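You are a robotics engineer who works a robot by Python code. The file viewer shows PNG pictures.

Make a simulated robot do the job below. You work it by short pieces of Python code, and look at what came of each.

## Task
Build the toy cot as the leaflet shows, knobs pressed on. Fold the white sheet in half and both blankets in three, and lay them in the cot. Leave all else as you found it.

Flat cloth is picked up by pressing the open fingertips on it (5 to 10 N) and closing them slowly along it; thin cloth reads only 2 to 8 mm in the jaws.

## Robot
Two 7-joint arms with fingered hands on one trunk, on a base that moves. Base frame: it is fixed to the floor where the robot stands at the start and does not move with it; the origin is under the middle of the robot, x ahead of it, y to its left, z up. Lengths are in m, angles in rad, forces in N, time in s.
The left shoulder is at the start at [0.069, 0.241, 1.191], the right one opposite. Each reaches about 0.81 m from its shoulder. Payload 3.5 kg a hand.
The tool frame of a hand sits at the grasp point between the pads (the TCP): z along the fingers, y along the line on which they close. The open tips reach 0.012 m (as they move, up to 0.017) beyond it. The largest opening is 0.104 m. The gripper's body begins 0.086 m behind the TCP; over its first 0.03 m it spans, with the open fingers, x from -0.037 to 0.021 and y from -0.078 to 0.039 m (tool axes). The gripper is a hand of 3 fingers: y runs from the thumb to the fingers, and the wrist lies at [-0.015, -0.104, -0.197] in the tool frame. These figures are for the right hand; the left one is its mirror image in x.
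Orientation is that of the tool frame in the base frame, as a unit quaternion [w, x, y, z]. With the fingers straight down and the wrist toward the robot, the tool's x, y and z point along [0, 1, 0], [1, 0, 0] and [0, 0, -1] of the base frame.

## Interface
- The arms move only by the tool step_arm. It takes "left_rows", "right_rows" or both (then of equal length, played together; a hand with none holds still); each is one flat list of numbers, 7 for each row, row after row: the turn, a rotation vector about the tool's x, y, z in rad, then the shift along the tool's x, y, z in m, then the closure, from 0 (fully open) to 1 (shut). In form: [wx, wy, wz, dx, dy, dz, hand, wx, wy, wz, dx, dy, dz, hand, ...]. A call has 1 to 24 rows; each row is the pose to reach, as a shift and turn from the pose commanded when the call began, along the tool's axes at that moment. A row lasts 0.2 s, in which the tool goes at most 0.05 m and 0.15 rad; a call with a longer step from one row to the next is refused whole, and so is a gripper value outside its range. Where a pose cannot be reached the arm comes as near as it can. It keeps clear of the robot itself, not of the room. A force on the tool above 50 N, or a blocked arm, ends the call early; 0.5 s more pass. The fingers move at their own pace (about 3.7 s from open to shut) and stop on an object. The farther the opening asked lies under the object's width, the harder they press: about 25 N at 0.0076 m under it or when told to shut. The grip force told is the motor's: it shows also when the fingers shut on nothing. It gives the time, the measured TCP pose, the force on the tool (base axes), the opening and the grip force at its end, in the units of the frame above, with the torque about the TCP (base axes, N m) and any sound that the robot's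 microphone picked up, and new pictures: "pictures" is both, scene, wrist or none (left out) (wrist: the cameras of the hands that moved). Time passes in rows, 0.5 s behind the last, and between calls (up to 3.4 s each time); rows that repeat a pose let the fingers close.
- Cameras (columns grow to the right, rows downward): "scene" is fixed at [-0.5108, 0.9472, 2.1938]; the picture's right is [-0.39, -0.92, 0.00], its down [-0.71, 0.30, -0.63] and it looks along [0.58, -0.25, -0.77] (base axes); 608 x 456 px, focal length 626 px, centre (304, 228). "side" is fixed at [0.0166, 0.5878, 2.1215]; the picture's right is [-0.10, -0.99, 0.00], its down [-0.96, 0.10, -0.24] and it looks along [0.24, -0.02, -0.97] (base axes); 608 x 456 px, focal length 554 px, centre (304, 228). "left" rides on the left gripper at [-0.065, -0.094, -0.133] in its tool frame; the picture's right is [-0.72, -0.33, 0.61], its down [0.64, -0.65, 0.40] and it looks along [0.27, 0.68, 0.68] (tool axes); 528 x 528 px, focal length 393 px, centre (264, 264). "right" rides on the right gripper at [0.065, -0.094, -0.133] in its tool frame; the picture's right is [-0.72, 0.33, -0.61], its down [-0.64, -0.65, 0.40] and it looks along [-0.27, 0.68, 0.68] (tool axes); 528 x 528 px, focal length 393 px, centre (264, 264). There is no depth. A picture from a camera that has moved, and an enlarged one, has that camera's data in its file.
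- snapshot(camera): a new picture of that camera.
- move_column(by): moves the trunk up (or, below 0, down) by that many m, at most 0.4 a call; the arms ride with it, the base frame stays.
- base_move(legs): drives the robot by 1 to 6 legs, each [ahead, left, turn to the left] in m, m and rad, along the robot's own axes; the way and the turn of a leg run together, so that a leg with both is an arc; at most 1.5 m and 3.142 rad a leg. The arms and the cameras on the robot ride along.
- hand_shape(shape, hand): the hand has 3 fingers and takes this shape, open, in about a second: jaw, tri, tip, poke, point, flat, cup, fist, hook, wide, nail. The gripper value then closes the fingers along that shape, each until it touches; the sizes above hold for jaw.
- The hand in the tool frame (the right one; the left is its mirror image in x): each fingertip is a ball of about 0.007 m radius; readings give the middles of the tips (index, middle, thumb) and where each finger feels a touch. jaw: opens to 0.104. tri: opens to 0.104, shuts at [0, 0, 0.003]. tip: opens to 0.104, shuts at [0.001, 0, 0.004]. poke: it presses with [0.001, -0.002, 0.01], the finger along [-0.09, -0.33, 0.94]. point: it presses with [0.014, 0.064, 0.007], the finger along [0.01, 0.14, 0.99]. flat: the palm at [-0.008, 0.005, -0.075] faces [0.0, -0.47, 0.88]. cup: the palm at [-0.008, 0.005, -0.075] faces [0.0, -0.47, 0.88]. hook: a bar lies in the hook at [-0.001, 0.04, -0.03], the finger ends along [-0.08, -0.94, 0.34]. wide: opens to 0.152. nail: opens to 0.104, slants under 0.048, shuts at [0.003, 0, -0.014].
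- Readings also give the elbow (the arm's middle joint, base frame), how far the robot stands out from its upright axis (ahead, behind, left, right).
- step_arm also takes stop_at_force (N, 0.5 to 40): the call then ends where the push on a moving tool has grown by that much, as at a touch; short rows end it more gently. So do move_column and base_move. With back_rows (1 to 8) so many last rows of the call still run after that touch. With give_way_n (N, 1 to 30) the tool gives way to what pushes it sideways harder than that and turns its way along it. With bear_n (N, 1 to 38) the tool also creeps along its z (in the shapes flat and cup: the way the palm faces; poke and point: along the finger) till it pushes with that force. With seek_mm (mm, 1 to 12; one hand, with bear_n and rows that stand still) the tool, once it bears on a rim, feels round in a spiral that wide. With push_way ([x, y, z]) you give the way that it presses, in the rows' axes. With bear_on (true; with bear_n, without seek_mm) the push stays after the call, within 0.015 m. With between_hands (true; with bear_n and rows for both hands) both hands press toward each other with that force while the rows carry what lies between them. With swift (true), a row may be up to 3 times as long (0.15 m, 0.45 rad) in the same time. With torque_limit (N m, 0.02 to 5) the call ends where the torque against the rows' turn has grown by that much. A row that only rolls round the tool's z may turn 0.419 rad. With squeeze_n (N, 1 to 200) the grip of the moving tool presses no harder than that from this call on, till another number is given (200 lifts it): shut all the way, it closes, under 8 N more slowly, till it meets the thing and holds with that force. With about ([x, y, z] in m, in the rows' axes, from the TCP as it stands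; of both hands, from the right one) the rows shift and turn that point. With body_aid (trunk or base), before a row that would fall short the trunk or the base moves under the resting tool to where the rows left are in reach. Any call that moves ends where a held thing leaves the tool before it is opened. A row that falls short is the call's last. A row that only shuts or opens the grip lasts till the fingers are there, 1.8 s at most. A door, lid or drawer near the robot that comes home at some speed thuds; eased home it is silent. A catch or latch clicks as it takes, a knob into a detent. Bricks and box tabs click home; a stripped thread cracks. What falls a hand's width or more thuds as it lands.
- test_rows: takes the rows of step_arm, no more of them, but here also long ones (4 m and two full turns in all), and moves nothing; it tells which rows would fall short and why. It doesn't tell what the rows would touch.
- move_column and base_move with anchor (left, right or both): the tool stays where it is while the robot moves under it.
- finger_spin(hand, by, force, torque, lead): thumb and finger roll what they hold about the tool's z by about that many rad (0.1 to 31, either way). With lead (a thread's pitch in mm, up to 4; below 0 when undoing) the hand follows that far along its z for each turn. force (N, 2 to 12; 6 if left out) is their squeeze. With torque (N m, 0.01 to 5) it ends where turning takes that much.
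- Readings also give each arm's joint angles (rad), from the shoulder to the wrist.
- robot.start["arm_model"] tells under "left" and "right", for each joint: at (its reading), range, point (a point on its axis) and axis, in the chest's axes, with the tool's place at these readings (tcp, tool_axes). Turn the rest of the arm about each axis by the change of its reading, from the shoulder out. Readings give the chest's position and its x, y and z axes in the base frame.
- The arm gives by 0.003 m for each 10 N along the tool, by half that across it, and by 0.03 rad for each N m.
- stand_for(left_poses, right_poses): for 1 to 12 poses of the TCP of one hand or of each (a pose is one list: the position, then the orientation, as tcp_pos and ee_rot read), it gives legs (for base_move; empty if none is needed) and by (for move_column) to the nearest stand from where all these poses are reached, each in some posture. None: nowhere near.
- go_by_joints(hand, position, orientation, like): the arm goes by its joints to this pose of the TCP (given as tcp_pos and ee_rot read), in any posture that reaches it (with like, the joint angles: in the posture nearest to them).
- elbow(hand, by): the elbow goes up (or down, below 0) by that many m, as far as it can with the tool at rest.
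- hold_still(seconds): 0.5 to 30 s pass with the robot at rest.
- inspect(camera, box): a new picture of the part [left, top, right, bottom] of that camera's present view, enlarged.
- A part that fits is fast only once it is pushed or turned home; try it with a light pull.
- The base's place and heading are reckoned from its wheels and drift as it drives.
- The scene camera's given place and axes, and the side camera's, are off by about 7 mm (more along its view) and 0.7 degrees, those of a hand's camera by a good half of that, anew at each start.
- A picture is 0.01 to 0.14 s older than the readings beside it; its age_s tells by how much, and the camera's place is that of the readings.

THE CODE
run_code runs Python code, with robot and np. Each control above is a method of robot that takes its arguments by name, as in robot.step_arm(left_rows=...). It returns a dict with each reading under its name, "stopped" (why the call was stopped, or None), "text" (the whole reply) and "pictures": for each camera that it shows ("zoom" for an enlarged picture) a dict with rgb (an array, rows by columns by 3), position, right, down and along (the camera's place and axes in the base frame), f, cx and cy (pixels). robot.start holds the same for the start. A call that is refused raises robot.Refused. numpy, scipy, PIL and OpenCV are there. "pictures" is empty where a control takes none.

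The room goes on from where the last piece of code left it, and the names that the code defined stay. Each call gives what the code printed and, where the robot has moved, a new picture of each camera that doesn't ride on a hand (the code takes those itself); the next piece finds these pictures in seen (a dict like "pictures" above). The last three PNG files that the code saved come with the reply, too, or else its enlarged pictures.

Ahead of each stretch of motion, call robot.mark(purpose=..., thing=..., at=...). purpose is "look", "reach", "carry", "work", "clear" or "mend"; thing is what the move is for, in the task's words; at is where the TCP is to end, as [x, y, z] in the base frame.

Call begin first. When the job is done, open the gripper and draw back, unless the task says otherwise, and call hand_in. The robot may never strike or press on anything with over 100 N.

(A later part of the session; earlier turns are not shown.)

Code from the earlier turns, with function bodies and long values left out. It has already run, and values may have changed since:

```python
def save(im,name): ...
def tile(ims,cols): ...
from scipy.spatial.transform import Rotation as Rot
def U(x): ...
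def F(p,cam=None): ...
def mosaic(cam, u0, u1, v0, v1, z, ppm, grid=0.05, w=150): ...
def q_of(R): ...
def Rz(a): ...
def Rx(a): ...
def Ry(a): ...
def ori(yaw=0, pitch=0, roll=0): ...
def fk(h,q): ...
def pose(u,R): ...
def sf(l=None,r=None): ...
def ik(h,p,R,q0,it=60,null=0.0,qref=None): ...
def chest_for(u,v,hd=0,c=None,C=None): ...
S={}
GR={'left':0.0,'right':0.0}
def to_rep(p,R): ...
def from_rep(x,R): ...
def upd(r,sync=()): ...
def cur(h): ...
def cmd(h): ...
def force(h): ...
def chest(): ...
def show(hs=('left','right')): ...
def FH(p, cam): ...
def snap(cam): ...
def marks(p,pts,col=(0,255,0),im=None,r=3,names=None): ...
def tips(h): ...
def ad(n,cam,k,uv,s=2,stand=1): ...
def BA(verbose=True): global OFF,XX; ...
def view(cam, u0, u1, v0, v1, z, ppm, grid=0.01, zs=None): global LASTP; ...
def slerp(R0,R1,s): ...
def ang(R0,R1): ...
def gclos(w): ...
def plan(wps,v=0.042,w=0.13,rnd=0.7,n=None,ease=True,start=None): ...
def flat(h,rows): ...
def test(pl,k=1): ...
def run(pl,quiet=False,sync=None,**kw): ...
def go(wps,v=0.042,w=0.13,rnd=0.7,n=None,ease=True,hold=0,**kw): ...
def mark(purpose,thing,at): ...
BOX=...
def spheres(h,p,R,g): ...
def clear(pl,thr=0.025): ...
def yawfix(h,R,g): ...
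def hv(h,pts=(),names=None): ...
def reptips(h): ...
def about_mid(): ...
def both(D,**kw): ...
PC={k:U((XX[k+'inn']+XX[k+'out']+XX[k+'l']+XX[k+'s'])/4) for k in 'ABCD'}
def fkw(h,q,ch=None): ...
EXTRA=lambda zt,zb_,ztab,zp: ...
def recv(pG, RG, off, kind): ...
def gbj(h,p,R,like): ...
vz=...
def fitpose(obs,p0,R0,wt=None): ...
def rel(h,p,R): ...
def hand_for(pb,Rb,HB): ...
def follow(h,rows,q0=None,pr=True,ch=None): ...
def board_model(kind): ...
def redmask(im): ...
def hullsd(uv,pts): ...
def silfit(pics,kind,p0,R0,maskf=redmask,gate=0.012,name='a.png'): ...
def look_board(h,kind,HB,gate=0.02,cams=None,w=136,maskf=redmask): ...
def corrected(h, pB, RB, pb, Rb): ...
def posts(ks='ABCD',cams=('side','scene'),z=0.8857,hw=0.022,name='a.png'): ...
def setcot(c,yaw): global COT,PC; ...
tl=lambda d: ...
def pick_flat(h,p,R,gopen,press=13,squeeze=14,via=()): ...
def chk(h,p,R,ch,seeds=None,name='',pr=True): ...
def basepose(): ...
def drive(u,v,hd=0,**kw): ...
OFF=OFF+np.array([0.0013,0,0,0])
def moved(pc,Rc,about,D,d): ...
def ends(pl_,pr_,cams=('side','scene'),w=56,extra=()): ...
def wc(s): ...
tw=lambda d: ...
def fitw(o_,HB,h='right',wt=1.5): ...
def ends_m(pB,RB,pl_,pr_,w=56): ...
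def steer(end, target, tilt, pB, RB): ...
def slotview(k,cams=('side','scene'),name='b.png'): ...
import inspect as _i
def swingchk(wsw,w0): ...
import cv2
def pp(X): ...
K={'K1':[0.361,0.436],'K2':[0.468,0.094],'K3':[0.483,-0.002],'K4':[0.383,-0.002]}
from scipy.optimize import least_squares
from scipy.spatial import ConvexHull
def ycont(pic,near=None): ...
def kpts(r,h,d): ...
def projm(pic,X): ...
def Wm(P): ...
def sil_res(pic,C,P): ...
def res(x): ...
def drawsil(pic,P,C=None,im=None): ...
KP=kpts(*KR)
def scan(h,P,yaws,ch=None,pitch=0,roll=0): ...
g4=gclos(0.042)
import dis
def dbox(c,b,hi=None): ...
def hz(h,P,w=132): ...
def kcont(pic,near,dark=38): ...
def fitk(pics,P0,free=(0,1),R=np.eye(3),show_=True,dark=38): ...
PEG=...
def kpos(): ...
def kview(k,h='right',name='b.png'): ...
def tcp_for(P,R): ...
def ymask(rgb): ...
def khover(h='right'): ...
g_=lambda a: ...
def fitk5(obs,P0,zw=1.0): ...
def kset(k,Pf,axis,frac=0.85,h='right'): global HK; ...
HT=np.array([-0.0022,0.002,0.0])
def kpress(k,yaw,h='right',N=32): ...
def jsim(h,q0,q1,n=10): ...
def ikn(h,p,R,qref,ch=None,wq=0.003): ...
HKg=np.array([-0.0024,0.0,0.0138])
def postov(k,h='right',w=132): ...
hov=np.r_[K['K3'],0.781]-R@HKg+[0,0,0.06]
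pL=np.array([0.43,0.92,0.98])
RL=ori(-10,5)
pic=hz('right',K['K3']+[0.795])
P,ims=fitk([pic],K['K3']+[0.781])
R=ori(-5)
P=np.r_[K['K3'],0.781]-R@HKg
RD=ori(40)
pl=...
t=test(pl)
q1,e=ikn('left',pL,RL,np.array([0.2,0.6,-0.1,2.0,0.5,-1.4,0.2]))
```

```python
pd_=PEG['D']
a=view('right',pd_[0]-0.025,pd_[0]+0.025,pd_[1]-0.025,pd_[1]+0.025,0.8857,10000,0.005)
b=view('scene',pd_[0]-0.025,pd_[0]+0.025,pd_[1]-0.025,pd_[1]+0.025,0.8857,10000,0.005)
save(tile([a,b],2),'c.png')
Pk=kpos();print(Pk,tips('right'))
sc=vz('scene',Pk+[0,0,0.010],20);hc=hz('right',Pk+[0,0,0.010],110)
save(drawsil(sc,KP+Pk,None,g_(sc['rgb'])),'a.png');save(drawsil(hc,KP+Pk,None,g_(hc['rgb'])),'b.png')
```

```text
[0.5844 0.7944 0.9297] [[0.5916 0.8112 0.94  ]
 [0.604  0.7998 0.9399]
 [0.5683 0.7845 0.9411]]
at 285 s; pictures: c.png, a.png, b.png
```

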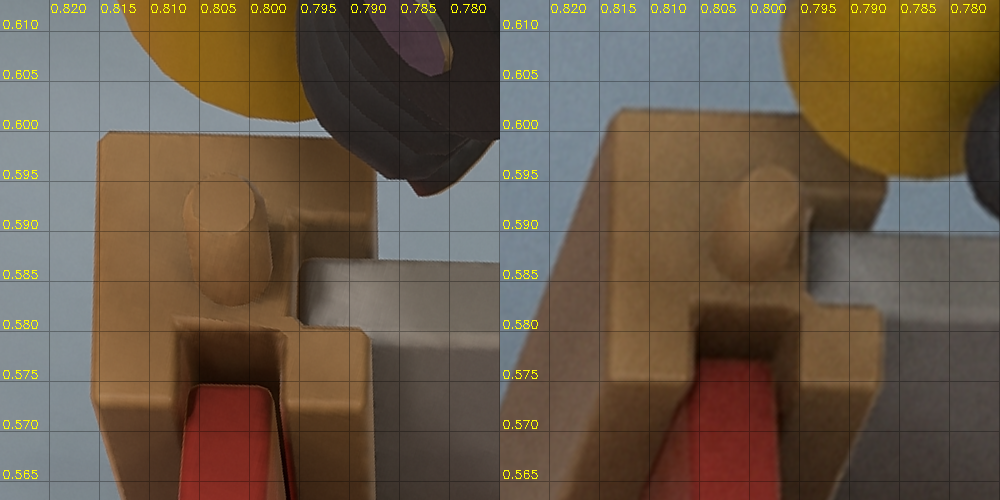

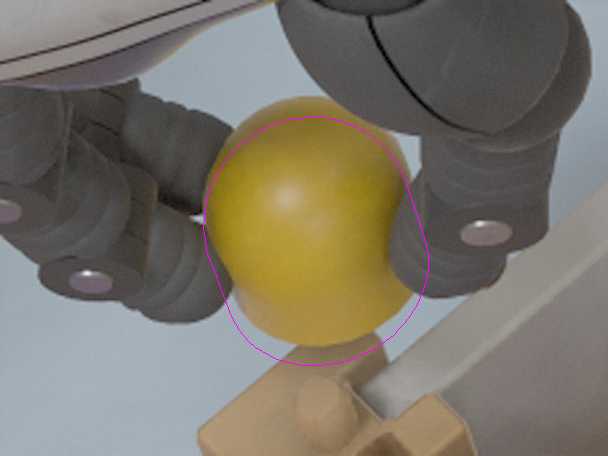

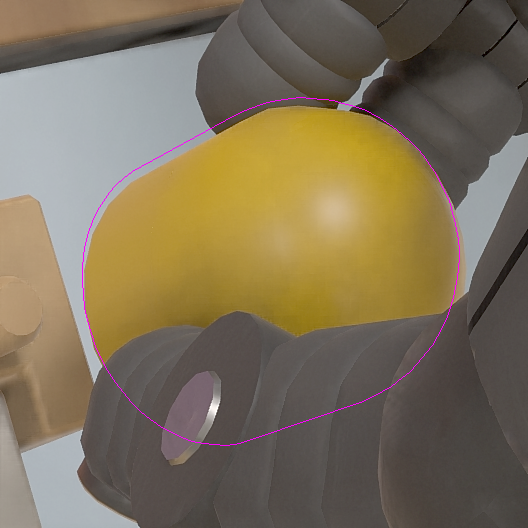

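```python
print(OFF)
OFF[:2]+=np.array([-0.002,0.0016])
upd(S,('left','right'));print(kpos())
Pk=kpos()
sc=vz('scene',Pk+[0,0,0.010],20);hc=hz('right',Pk+[0,0,0.010],110)
def autoc(pic,Pk,Rk=np.eye(3),thr=0.35,band=26):
    # outline points: where yellowness falls off along the model outline's normals
    f=cv2.GaussianBlur(pic['rgb'].astype(np.float32),(0,0),1.0)
    y=(np.minimum(f[...,0],f[...,1]*1.25)-f[...,2])/(f.sum(2)/3+10)
    q,_=projm(pic,Wm(KP@Rk.T+Pk));hh=q[ConvexHull(q).vertices];c=hh.mean(0);out=[]
    L=np.r_[0,np.cumsum(np.linalg.norm(np.diff(np.vstack([hh,hh[:1]]),axis=0),axis=1))]
    for s_ in np.linspace(0,L[-1],60,endpoint=False):
        pt=np.array([np.interp(s_,L,np.r_[hh[:,i],hh[0,i]]) for i in (0,1)]);n=(pt-c)/np.linalg.norm(pt-c)
        ts=np.arange(-band,band+1.0);X=pt+ts[:,None]*n
        if X.min()<1 or X[:,0].max()>y.shape[1]-2 or X[:,1].max()>y.shape[0]-2: continue
        v=cv2.remap(y,X[:,0:1].astype(np.float32)-0.5,X[:,1:2].astype(np.float32)-0.5,cv2.INTER_LINEAR)[:,0]
        if v[0]<0.4: continue
        k=np.argmin(v[4:]-v[:-4])+2
        if v[k-2]-v[k+2]>0.12: out.append(X[k])
    return np.array(out)
Cs=autoc(sc,Pk);Ch=autoc(hc,Pk)
def fitk5r(obs,P0,zw=1.0):
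    def f(x):
        Rk=Rot.from_rotvec([x[3],x[4],0]).as_matrix()
        return np.r_[np.concatenate([sil_res(pic,np.array(C,float),KP*[1.012,1.012,1.01]@Rk.T+P0+x[:3]) for pic,C in obs]),x[2]*1000*0.1*zw]
    s=least_squares(f,np.zeros(5),x_scale=[.001,.001,.001,.05,.05],loss='cauchy',f_scale=0.25)
    Rk=Rot.from_rotvec([s.x[3],s.x[4],0]).as_matrix();P=P0+s.x[:3]
    print('base',np.round(P,4),'axis',np.round(Rk[:,2],3),'med',np.round(np.median(np.abs(s.fun)),2))
    return P,Rk
Pf,Rk=fitk5r([(sc,Cs),(hc,Ch)],Pk)
save(np.hstack([drawsil(sc,KP@Rk.T+Pf,Cs,g_(sc['rgb'])),cv2.resize(drawsil(hc,KP@Rk.T+Pf,Ch,g_(hc['rgb'])),(456,456))]),'b.png')
```

```text
[-0.0017  0.0125  0.0001 -0.0046]
[0.5864 0.7928 0.9297]
base [0.5871 0.7918 0.929 ] axis [-0.007  0.023  1.   ] med 0.12
at 285 s; pictures: b.png
```

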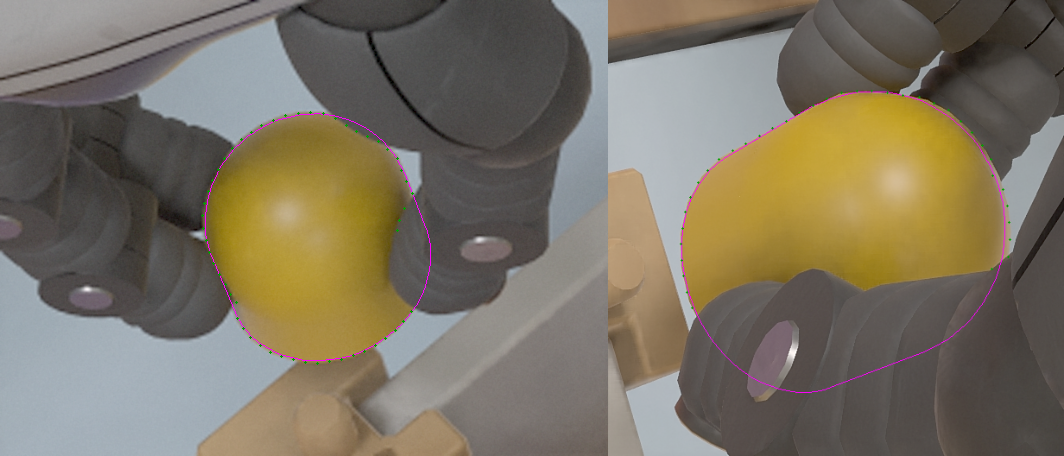

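```python
PEG['D']=np.array([0.5883,0.7999])
p,R=cur('right')[:2];HK=R.T@(Pf-p)
p,R=cmd('right')[:2]
d=np.r_[PEG['D'],0.8985]-Pf
go({'right':[(p+d+[0,0,0.012],R,1.0),(p+d,R,1.0)]},n=4)
Pk=kpos();print(Pk)
sc=vz('scene',Pk+[0,0,0.010],20);hc=hz('right',Pk+[0,0,0.010],110)
Cs=autoc(sc,Pk);Ch=autoc(hc,Pk)
Pf,Rk=fitk5r([(sc,Cs),(hc,Ch)],Pk)
save(np.hstack([drawsil(sc,KP@Rk.T+Pf,Cs,g_(sc['rgb'])),cv2.resize(drawsil(hc,KP@Rk.T+Pf,Ch,g_(hc['rgb'])),(456,456))]),'b.png')
```

```text
t 286.3 stopped None
  right p [0.586  0.8034 0.9138] err mm [-0.1  0.4  0.3] deg [-0.  0. -0.] F [-0.3 -0.1  0.2] w 0.0202 g 6.7 q [ 1.48 -0.1  -1.5   1.1   0.97 -1.    0.61] elb [0.39 0.48 1.12]
  | right_touch: [[0.0031, 0.0117, 0.0053], [-0.0092, 0.0133, 0.0047], [-0.0021, -0.0144, 0.0043]]
  | right joints allow a turn about the tool's z of: [0.873, -0.698]
[0.5882 0.8003 0.8988]
base [0.5875 0.8    0.8993] axis [0.016 0.029 0.999] med 0.12
at 286 s; pictures: scene, side, b.png
```

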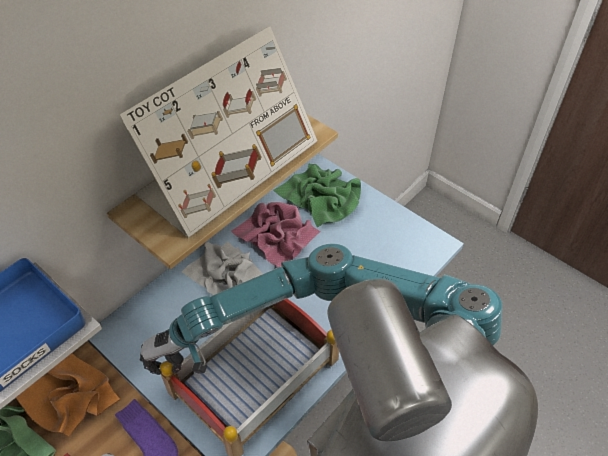

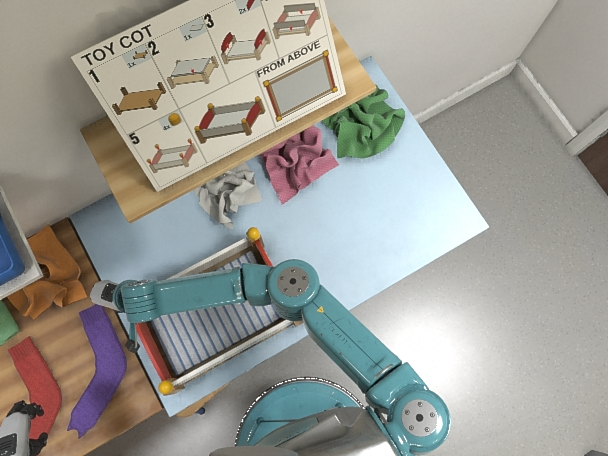

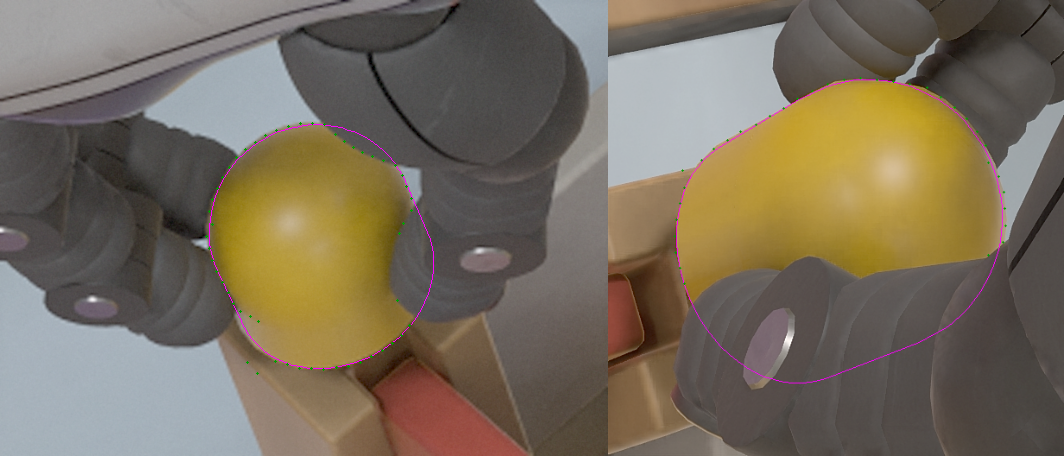

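```python
p,R=cmd('right')[:2]
d=np.array([0.0005,-0.0001,0])
mark('work','yellow knob',p+d-[0,0,0.013])
rows=[(p+d-[0,0,0.0016*i],R,1.0) for i in range(1,9)]
run({'right':rows},stop_at_force=3.5)
print(kpos(),tips('right'))
kview('D')
```

```text
t 288.1 stopped None
  right p [0.5864 0.8035 0.9017] err mm [-0.2  0.6  1. ] deg [-0.  0. -0.] F [-0.  -0.8  2. ] w 0.0202 g 6.9 q [ 1.45 -0.11 -1.51  1.08  0.96 -0.97  0.61] elb [0.39 0.48 1.12]
  | right_touch: [[0.0028, 0.012, 0.0045], [-0.0092, 0.013, 0.0057], [-0.0021, -0.0135, 0.004]]
  | right joints allow a turn about the tool's z of: [0.873, -0.698]
[0.5886 0.8004 0.8867] [[0.5951 0.8182 0.8977]
 [0.6075 0.8068 0.8976]
 [0.5718 0.7916 0.8988]]
at 288 s; pictures: scene, side, b.png
```

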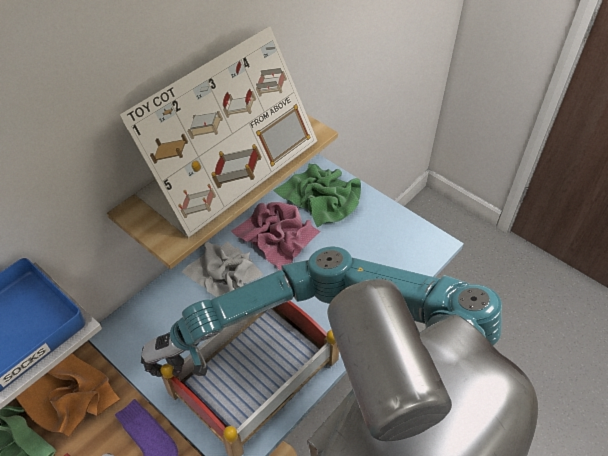

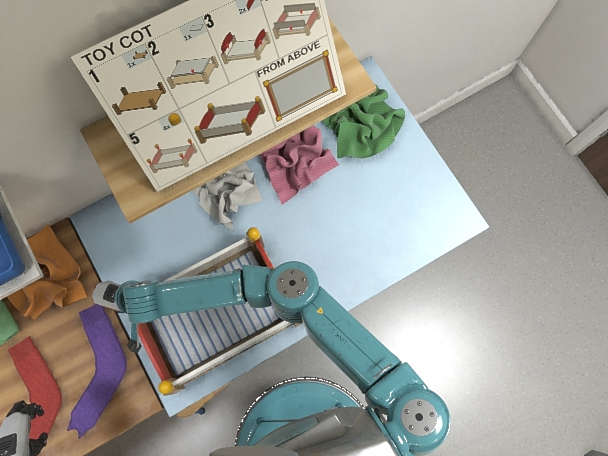

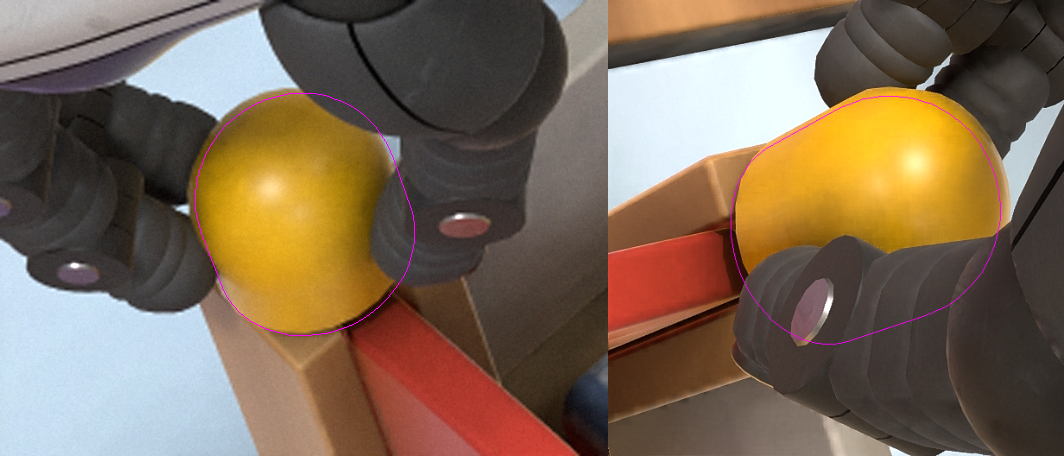

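```python
kpress('D',40)
kview('D')
```

```text
Traceback (most recent call last):
  File "code176", line 1, in <module>
    kpress('D',40)
    ~~~~~~^^^^^^^^
  File "code149", line 7, in kpress
    go({h:[(top+[0,0,-0.008],R,gclos(0.034)),(top,R,1.0)]},n=3,squeeze_n=25,quiet=True)
    ~~^^^^^^^^^^^^^^^^^^^^^^^^^^^^^^^^^^^^^^^^^^^^^^^^^^^^^^^^^^^^^^^^^^^^^^^^^^^^^^^^^
Refused: row 1 steps farther than a row can; nothing moved
at 289 s; pictures: scene, side
```

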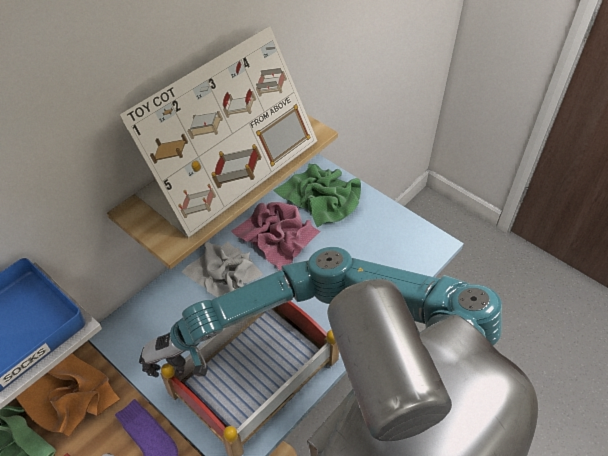

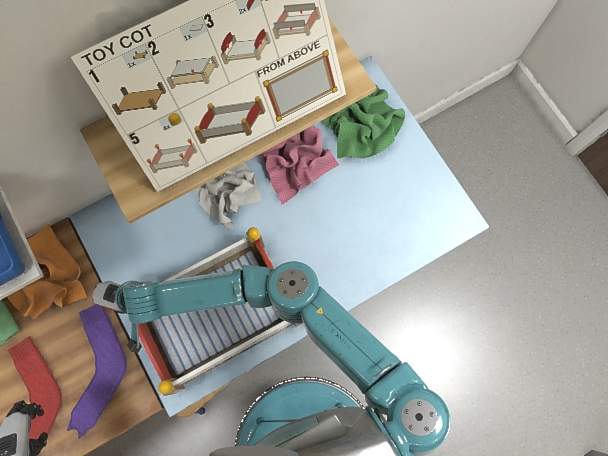

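```python
show(('right',));print(cmd('right'),HT,PEG['D'])
R=ori(40);top=np.r_[PEG['D'],0.929]-R@HT
pl=plan({'right':[(top+[0,0,-0.008],R,gclos(0.034)),(top,R,1.0)]},n=3)
for r_ in pl['right']: print(r_[0],r_[2],np.round(r_[1],2).tolist())
```

```text
t 289.3 stopped None
  right p [0.5864 0.8034 0.9005] err mm [0. 0. 0.] deg [0. 0. 0.] F [-0.  -0.3  0.6] w 0.0322 g 0.0 q [ 1.45 -0.11 -1.51  1.08  0.96 -0.97  0.61] elb [0.39 0.48 1.12]
  | left_mean force: [-0.54, 0.28, -0.48]
  | right_mean force: [0.09, -0.19, 1.25]
  | right joints allow a turn about the tool's z of: [0.873, -0.698]
(array([0.5864, 0.8034, 0.9005]), array([[-0.6419,  0.7668, -0.0028],
       [ 0.7668,  0.6419, -0.0004],
       [ 0.0015, -0.0024, -1.    ]])) [-0.0022  0.002   0.    ] [0.5883 0.7999]
[0.5863 0.8022 0.9053] 0.673076923076923 [[-0.76, 0.65, -0.0], [0.65, 0.76, -0.0], [0.0, -0.0, -1.0]]
[0.5859 0.7993 0.9179] 0.673076923076923 [[-0.95, 0.3, -0.0], [0.3, 0.95, -0.0], [0.0, -0.0, -1.0]]
[0.5858 0.7983 0.929 ] 1.0 [[-0.98, 0.17, 0.0], [0.17, 0.98, 0.0], [0.0, 0.0, -1.0]]
at 289 s; pictures: none, as the robot has not moved
```

```python
import types
def allnames(co):
    s_=set()
    for i in dis.get_instructions(co):
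        if i.opname=='LOAD_GLOBAL': s_.add(i.argval)
    for c_ in co.co_consts:
        if isinstance(c_,types.CodeType): s_|=allnames(c_)
    return s_
G=globals()
use={}
for n_,f_ in list(G.items()):
    if isinstance(f_,types.FunctionType) and f_.__globals__ is G:
        for m in allnames(f_.__code__):
            if m in G and not isinstance(G[m],(types.FunctionType,types.ModuleType,type)): use.setdefault(m,[]).append(n_)
for m,v_ in sorted(use.items()): print(m,v_[:8])
RD=np.array([[0,1,0],[1,0,0],[0,0,-1.0]])
print(ori(40),ori(0))
```

```text
AM ['fk']
BOX ['clear', 'setcot']
CAL ['F', 'FH', 'BA']
CMD ['upd', 'cmd', 'flat', 'run', 'about_mid']
COTYAW ['postov']
E ['ends', 'ends_m']
GR ['plan', 'run']
HI ['ik', 'chk']
HK ['kpos', 'tcp_for', 'kset']
HT ['kpress']
KN2 ['BA']
KP ['fitk', 'kview', 'khover', 'fitk5', 'postov', 'autoc', 'fitk5r']
LO ['ik', 'chk']
OB2 ['ad', 'BA']
OBS ['add', 'init']
OFF ['to_rep', 'from_rep']
OFFS ['BA']
PC ['posts', 'setcot']
PEG ['kview', 'kset', 'kpress', 'postov']
PIV ['to_rep', 'from_rep', 'BA']
QL ['ikn']
RBt ['tl']
RD ['ori', 'f']
RT ['W', 'U', 'ortho', 'pose', 'to_rep', 'from_rep', 'force', 'FH']
RTm ['Wm']
RW ['tw']
S ['tips', 'upd', 'cur', 'force', 'chest', 'show', 'run', 'reptips']
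WH ['wc']
WL ['wc', 'fitw', 'steer']
WT ['wc']
XX ['BA']
YT ['ymask']
Z ['T', 'add', 'ad']
ZT ['setcot']
data ['res']
pic ['pp']
robot ['zoom', 'zoomp', 'mosaic', 'sf', 'snap', 'test', 'run', 'mark']
st ['chest_for']
[[-0.6428  0.766   0.    ]
 [ 0.766   0.6428  0.    ]
 [ 0.      0.     -1.    ]] [[ 0.  1.  0.]
 [ 1.  0.  0.]
 [ 0.  0. -1.]]
at 289 s; pictures: none, as the robot has not moved
```

```python
R=ori(40);top=np.r_[PEG['D'],0.929]-R@HT
go({'right':[(top+[0,0,-0.008],R,gclos(0.034)),(top,R,1.0)]},n=3,squeeze_n=25,quiet=True)
go({'right':[(top,R,1.0)]},n=1,hold=9,bear_n=32)
print(tips('right'))
kview('D')
```

```text
t 292.6 stopped None
  right p [0.585  0.803  0.9221] err mm [0. 0. 0.] deg [0. 0. 0.] F [-2.7 -2.3 31.6] w 0.0 g 5.3 q [ 1.47 -0.09 -1.48  1.12  0.96 -1.    0.61] elb [0.39 0.47 1.12]
  | left_mean force: [-0.41, 0.07, -0.48]
  | right_mean force: [-0.79, -2.1, 22.7]
  | right_touch: [[0.0031, 0.0018, 0.0081], [-0.0075, -0.0015, 0.0051], -]
  | right joints allow a turn about the tool's z of: [0.873, -0.873]
  | heard: snap
[[0.5816 0.8084 0.9193]
 [0.5935 0.7951 0.9211]
 [0.5827 0.7987 0.9202]]
at 293 s; pictures: scene, side, b.png
```

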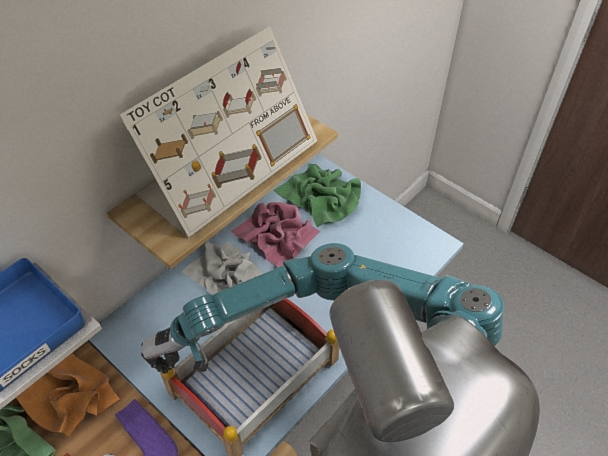

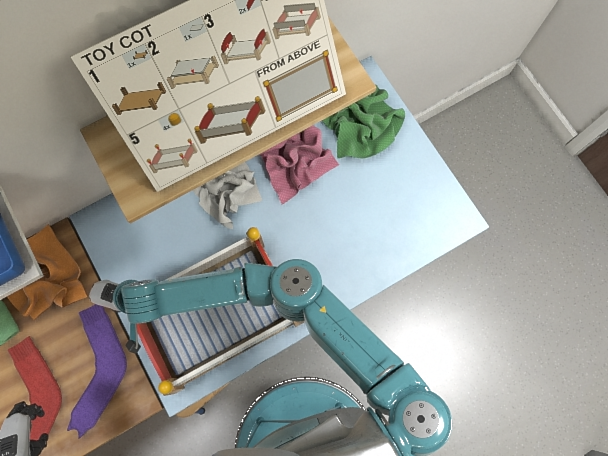

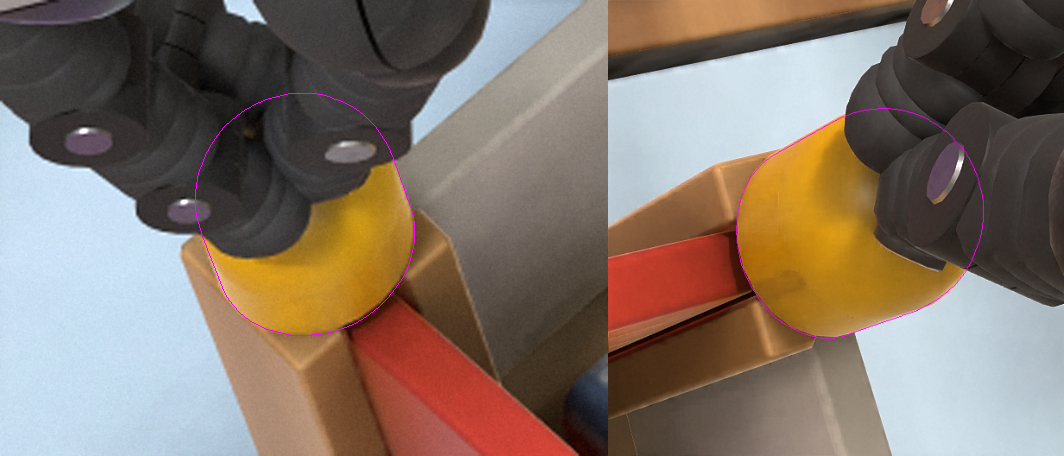

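```python
a=mosaic('side',0.60,0.90,-0.06,0.60,0.785,2300,grid=0.05,w=100)
save(a,'a.png')
b=mosaic('scene',0.60,0.90,-0.06,0.60,0.785,2300,grid=0.05,w=100)
save(b,'b.png')
```

```text
at 293 s; pictures: a.png, b.png
```

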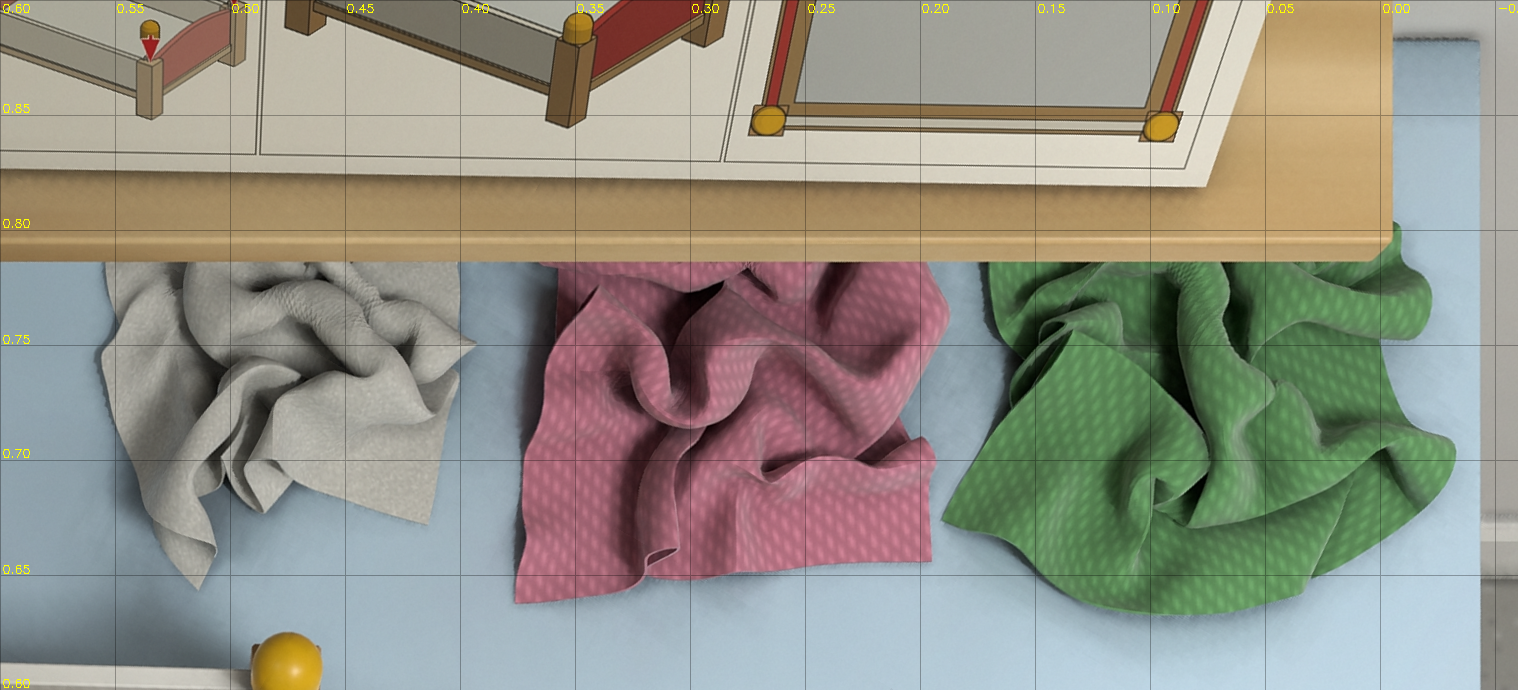

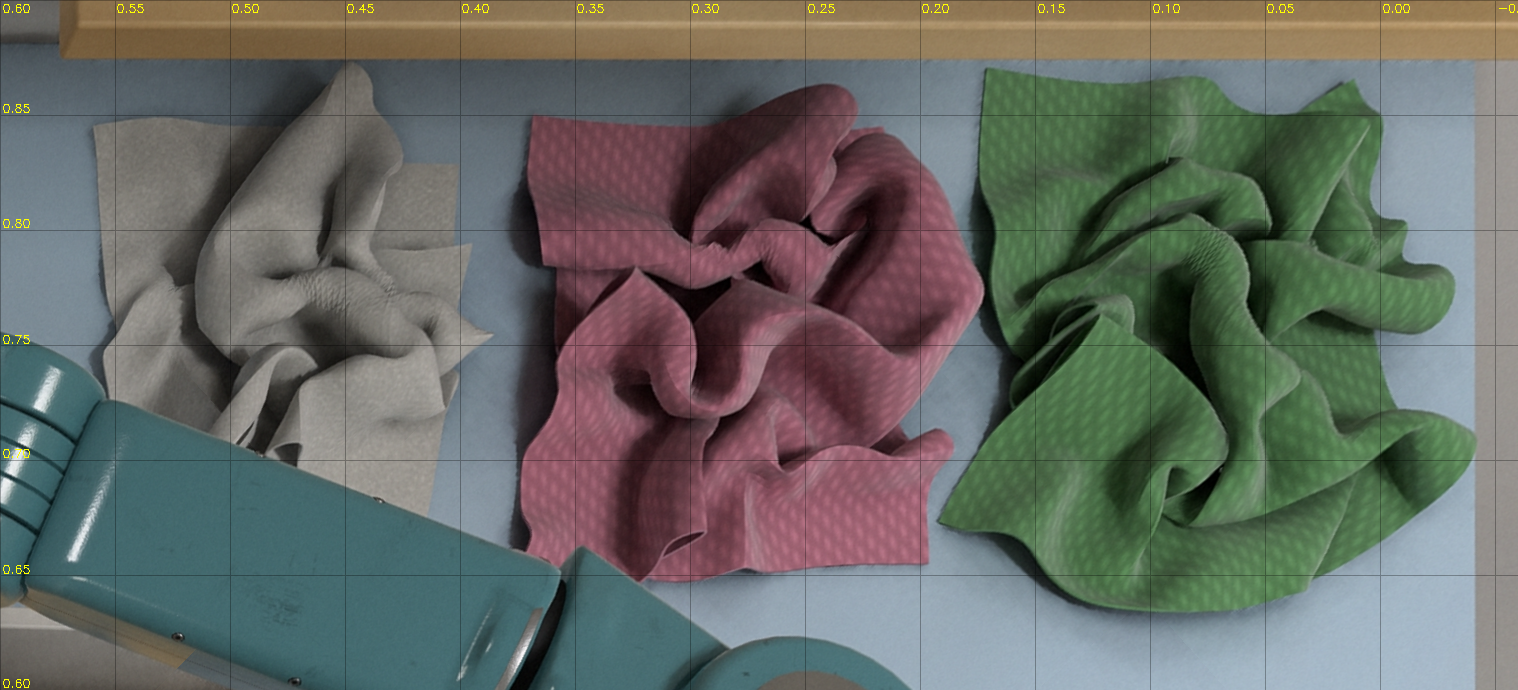

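```python
for k in 'ABCD':
    c=PEG[k];BOX[k]=([c[0]-0.0145,c[1]-0.0145,0.781],[c[0]+0.0145,c[1]+0.0145,0.916])
BOX['redR']=([0.383,0.476,0.82],[0.566,0.490,0.90])
BOX['redL']=([0.392,0.796,0.82],[0.575,0.810,0.90])
BOX['railN']=([0.364,0.50,0.82],[0.383,0.795,0.882])
BOX['railF']=([0.574,0.49,0.82],[0.593,0.79,0.882])
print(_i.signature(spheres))
for n_,c,r_ in spheres('right',np.zeros(3),np.eye(3),1.0): print(n_,np.round(c,3),r_)
print(chest())
def chest_at(u,v,dz=0,hd=0):
    c,C=chest_for(u,v,hd)[:2];return (np.array(c)+[0,0,dz],C)
print(chest_for(0.027,0.47))
```

```text
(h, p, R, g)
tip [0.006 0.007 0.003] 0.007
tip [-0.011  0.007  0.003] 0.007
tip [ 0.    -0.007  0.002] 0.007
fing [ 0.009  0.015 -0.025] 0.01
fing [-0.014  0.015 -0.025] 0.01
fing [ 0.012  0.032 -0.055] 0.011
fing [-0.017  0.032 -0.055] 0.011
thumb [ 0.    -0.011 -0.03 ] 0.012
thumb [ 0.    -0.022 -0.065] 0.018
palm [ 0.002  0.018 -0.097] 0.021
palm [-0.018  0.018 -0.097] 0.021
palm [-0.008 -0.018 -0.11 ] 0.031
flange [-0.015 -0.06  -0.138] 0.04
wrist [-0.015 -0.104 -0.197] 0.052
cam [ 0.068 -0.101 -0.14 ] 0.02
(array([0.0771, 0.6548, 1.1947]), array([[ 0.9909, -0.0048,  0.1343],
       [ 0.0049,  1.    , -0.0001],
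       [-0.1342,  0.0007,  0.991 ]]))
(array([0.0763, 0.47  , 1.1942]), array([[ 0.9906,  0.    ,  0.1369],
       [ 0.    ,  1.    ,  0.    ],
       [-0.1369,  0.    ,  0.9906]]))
at 293 s; pictures: none, as the robot has not moved
```

```python
p,R0=cmd('right')[:2]
g3=gclos(0.032)
pl=plan({'right':[(p+[0,0,0.02],R0,1.0),(p+[-0.002,-0.003,0.048],R0,1.0),(np.array([0.56,0.56,0.985]),ori(42),g3)]},v=0.044)
t=test(pl)
if t.startswith('every'):
    mark('reach','white sheet',[0.695,0.429,0.793])
    run(pl)
    upd(S,('right',))
    drive(0.027,0.47,0.0)
    save(hv('right'),'a.png')
```

```text
test: every row is in reach
right fingertips at the last pose, as now bent (base frame): [[0.262, 0.755, 0.966], [0.278, 0.748, 0.968], [0.267, 0.747, 0.967]]
t 294.8 stopped None
  right p [0.5599 0.5581 0.9687] err mm [0. 0. 0.] deg [0. 0. 0.] F [ 0.1  0.5 -0.1] w 0.03 g 0.0 q [ 1.5   0.7  -1.38  1.83  1.18 -1.08  0.43] elb [0.35 0.24 1.15]
  | right joints allow a turn about the tool's z of: [3.142, -2.094]
t 296.6 stopped None
  left p [0.431  0.8346 0.9806] err mm [0. 0. 0.] deg [0. 0. 0.] F [-0.2  0.1 -0.5] w 0.0295 g 0.1 q [-0.08  0.97  0.49  2.36  1.06 -1.42  0.26] elb [0.09 0.96 1.03]
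  right p [0.5591 0.3614 0.9686] err mm [0. 0. 0.] deg [0. 0. 0.] F [ 0.2 -0.2 -0.2] w 0.03 g 0.0 q [ 1.5   0.7  -1.38  1.83  1.19 -1.08  0.43] elb [0.34 0.05 1.15]
(array([0.0288, 0.4652]), np.float64(0.22261085222674556))
at 297 s; pictures: scene, side, a.png
```

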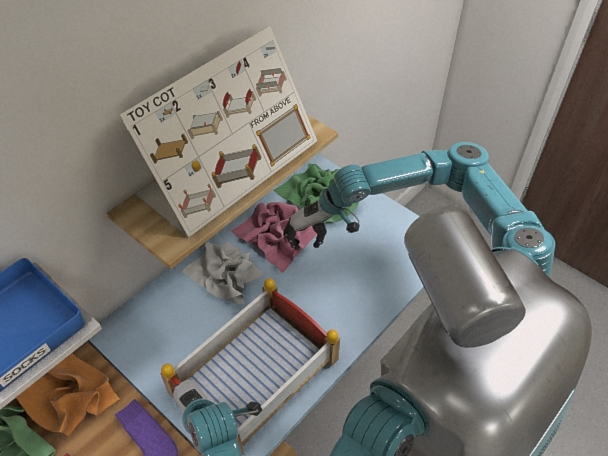

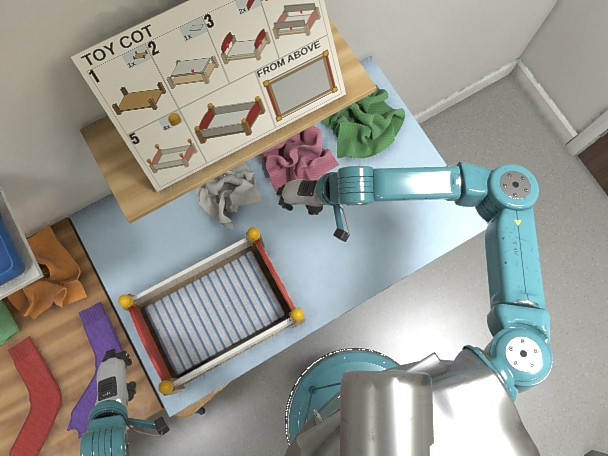

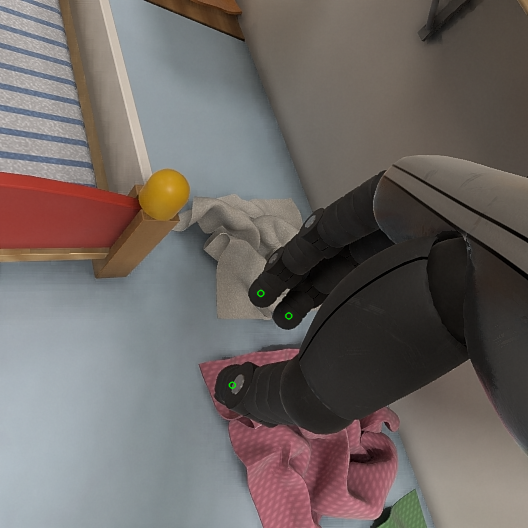

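```python
Pc=np.array([0.675,0.505,0.795])
c1=vz('side',Pc,56);c2=vz('scene',Pc,56);c3=hz('right',Pc,100)
save(tile([c1['rgb'],c2['rgb']],2),'a.png');save(g_(c3['rgb']),'b.png')
a=view('right',0.62,0.70,0.36,0.44,0.783,5000,0.01);b=view('side',0.62,0.70,0.36,0.44,0.783,5000,0.01)
save(tile([a,b],2),'c.png')
```

```text
at 297 s; pictures: a.png, b.png, c.png
```

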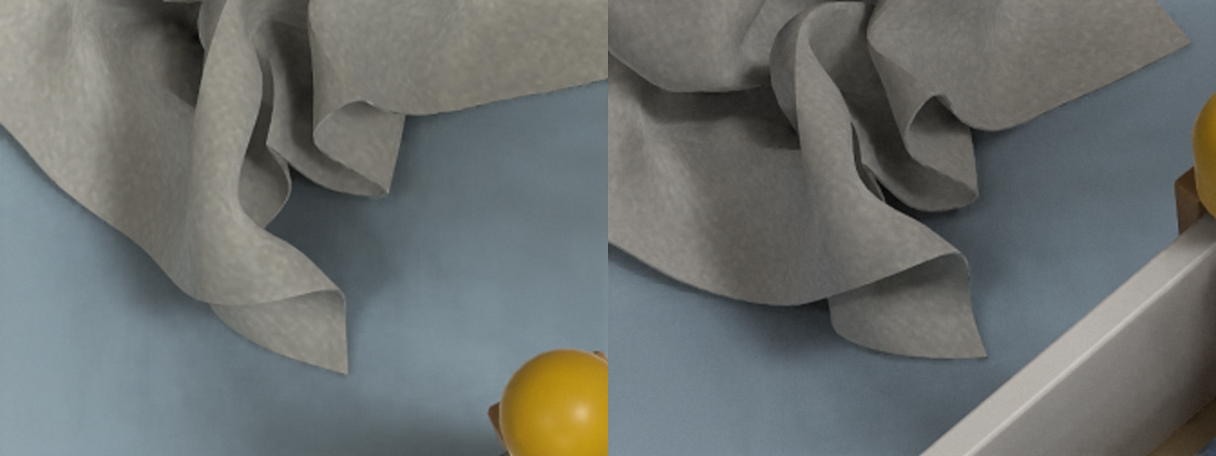

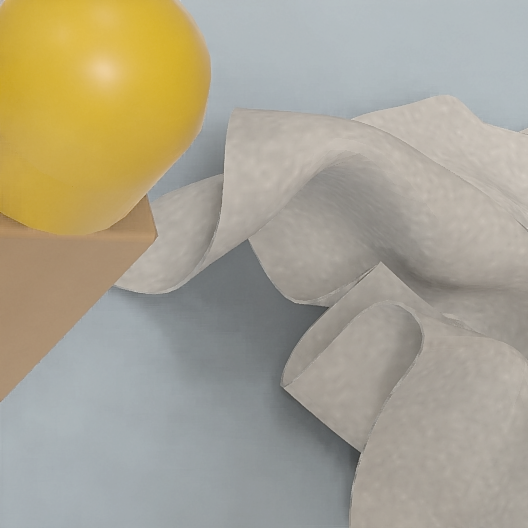

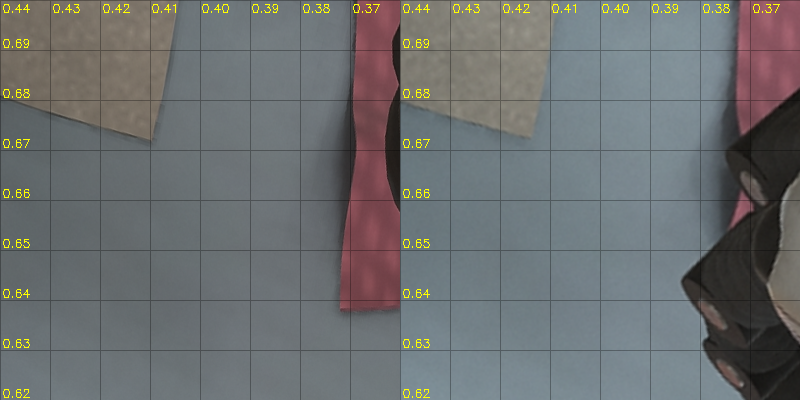

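```python
OFF[:2]+=np.array([-0.0005,-0.0045]);upd(S,('left','right'))
r=robot.move_column(by=-0.12,anchor='left');upd(r,('left','right'));show()
R=ori(40);g26=gclos(0.027)
Pp=np.array([0.6945,0.432,0.795])
pl=plan({'right':[(np.array([0.655,0.40,0.845]),R,g26),(Pp+[0,0,0.02],R,g26),(Pp,R,g26)]},v=0.03)
t=test(pl);clear(pl,0.02);follow('right',pl['right'])
```

```text
t 299.2 stopped None
  left p [0.4314 0.8392 0.9813] err mm [0. 0. 0.] deg [0. 0. 0.] F [-0.5  0.3 -1. ] w 0.0295 g 0.2 q [ 0.16  1.19  0.81  2.41  1.46 -1.66  0.42] elb [0.15 0.99 0.98]
  right p [0.5595 0.3652 0.8495] err mm [0. 0. 0.] deg [0. 0. 0.] F [-0.3 -0.3  0. ] w 0.03 g 0.1 q [ 1.27  0.66 -0.96  2.02  1.01 -1.38  0.41] elb [0.37 0.06 0.95]
test: every row is in reach
right fingertips at the last pose, as now bent (base frame): [[0.447, 0.713, 0.79], [0.462, 0.706, 0.79], [0.432, 0.668, 0.791]]
rows 8 close: {('right', 'table'): (0.004, 'tip', 7)}
right q..,err,elbow
[[ 1.35  0.6  -1.02  1.87  1.02 -1.32  0.38  0.    0.38  0.07  0.96]
 [ 1.42  0.48 -1.08  1.62  1.03 -1.24  0.29  0.    0.4   0.11  0.97]
 [ 1.45  0.35 -1.13  1.36  1.02 -1.14  0.21  0.    0.42  0.15  0.97]
 [ 1.44  0.29 -1.15  1.24  1.01 -1.07  0.16  0.    0.42  0.16  0.97]]
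at 299 s; pictures: scene, side
```

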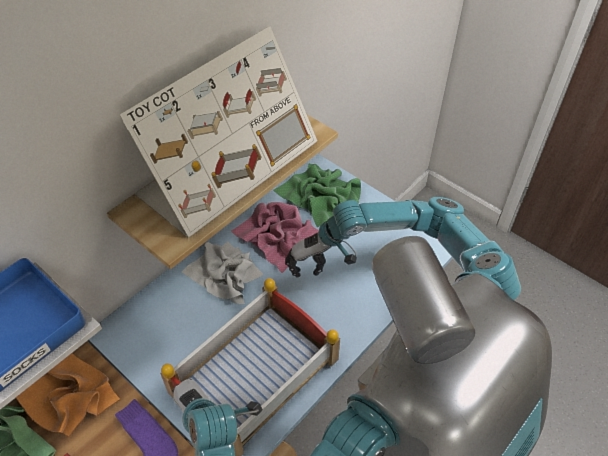

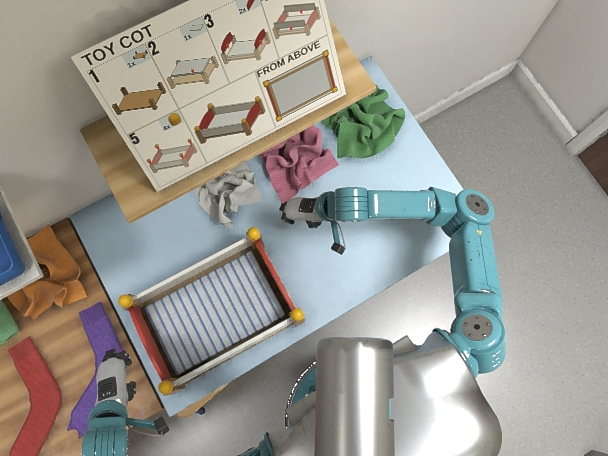

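```python
R=ori(40,2.5)
Pp=np.array([0.6940,0.4315,0.7965])
pl=plan({'right':[(np.array([0.655,0.40,0.845]),R,g26),(Pp+[0,0,0.02],R,g26),(Pp,R,g26)]},v=0.03)
run(pl)
print(tips('right'))
save(g_(hz('right',Pp,200)['rgb']),'a.png')
```

```text
t 301.3 stopped None
  right p [0.6939 0.4322 0.7957] err mm [-0.1  0.7 -0.8] deg [0.  0.3 0.2] F [0.2 0.  0.5] w 0.0274 g 0.1 q [ 1.34  0.28 -1.02  1.29  0.92 -1.11  0.12] elb [0.41 0.16 0.94]
  | right joints allow a turn about the tool's z of: [1.92, -0.873]
[[0.705  0.4499 0.7927]
 [0.7178 0.4378 0.7931]
 [0.6767 0.4181 0.7914]]
at 301 s; pictures: scene, side, a.png
```

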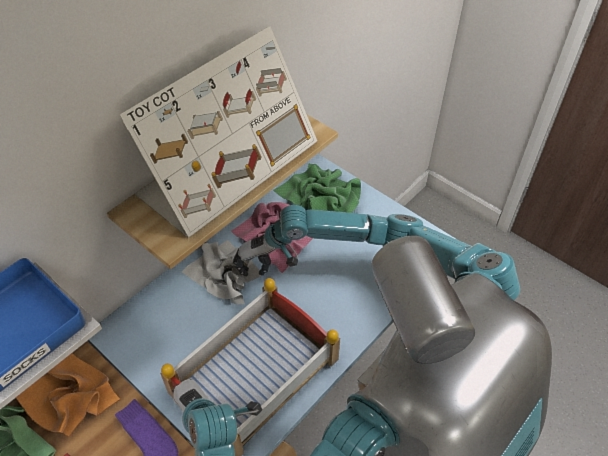

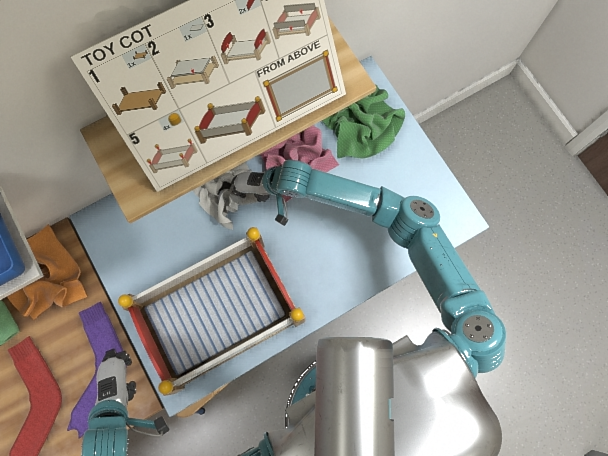

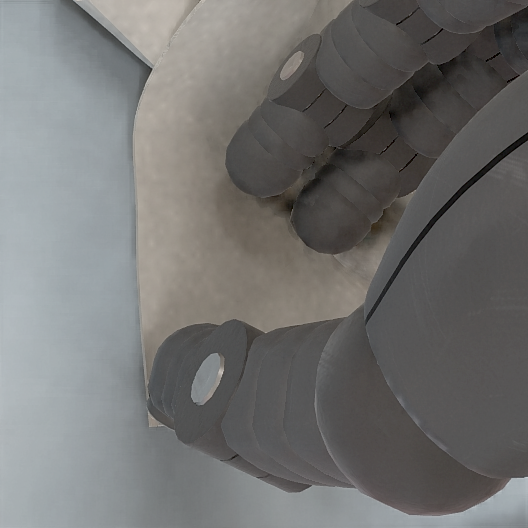

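```python
def pinch(hs,N=7,sq=18,nrow=8,shift={}):
    rows={}
    for h in hs:
        p,R=cmd(h)[:2];p=p+shift.get(h,0);rows[h]=[(p,R,GR[h])]*4
    run(rows,bear_n=N)
    rows={}
    for h in hs:
        p,R=cmd(h)[:2];g0=GR[h]
        rows[h]=[(p,R,g0+(1-g0)*(i+1)/nrow) for i in range(nrow)]+[(p,R,1.0)]*2
    run(rows,bear_n=N,squeeze_n=sq)
    for h in hs: print(tips(h))
pinch(['right'],shift={'right':np.array([0.002,0.0005,-0.001])})
save(g_(hz('right',Pp,200)['rgb']),'a.png')
save(vz('scene',Pp+[0,0.03,0],70)['rgb'],'b.png')
```

```text
t 302.2 stopped None
  right p [0.6959 0.4331 0.7927] err mm [0. 0. 0.] deg [0. 0. 0.] F [-0.8 -0.6  6.8] w 0.0276 g 0.0 q [ 1.34  0.27 -1.02  1.27  0.92 -1.1   0.11] elb [0.41 0.17 0.94]
  | left_mean force: [-0.59, 0.06, -0.6]
  | right_mean force: [-0.37, -0.95, 5.8]
  | right_touch: [-, -, [0.0038, -0.0249, 0.0125]]
  | right joints allow a turn about the tool's z of: [1.745, -0.873]
t 305.8 stopped None
  right p [0.6961 0.4338 0.7901] err mm [0. 0. 0.] deg [0. 0. 0.] F [-0.9  0.9  8.7] w 0.0055 g 18.3 q [ 1.34  0.27 -1.02  1.27  0.92 -1.08  0.11] elb [0.41 0.17 0.94]
  | left_mean force: [-0.57, 0.12, -0.46]
  | right_mean force: [-0.23, 0.42, 6.33]
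  | right joints allow a turn about the tool's z of: [1.745, -0.873]
[[0.6978 0.4424 0.7884]
 [0.7082 0.4298 0.7883]
 [0.697  0.4329 0.7909]]
at 306 s; pictures: scene, side, a.png, b.png
```

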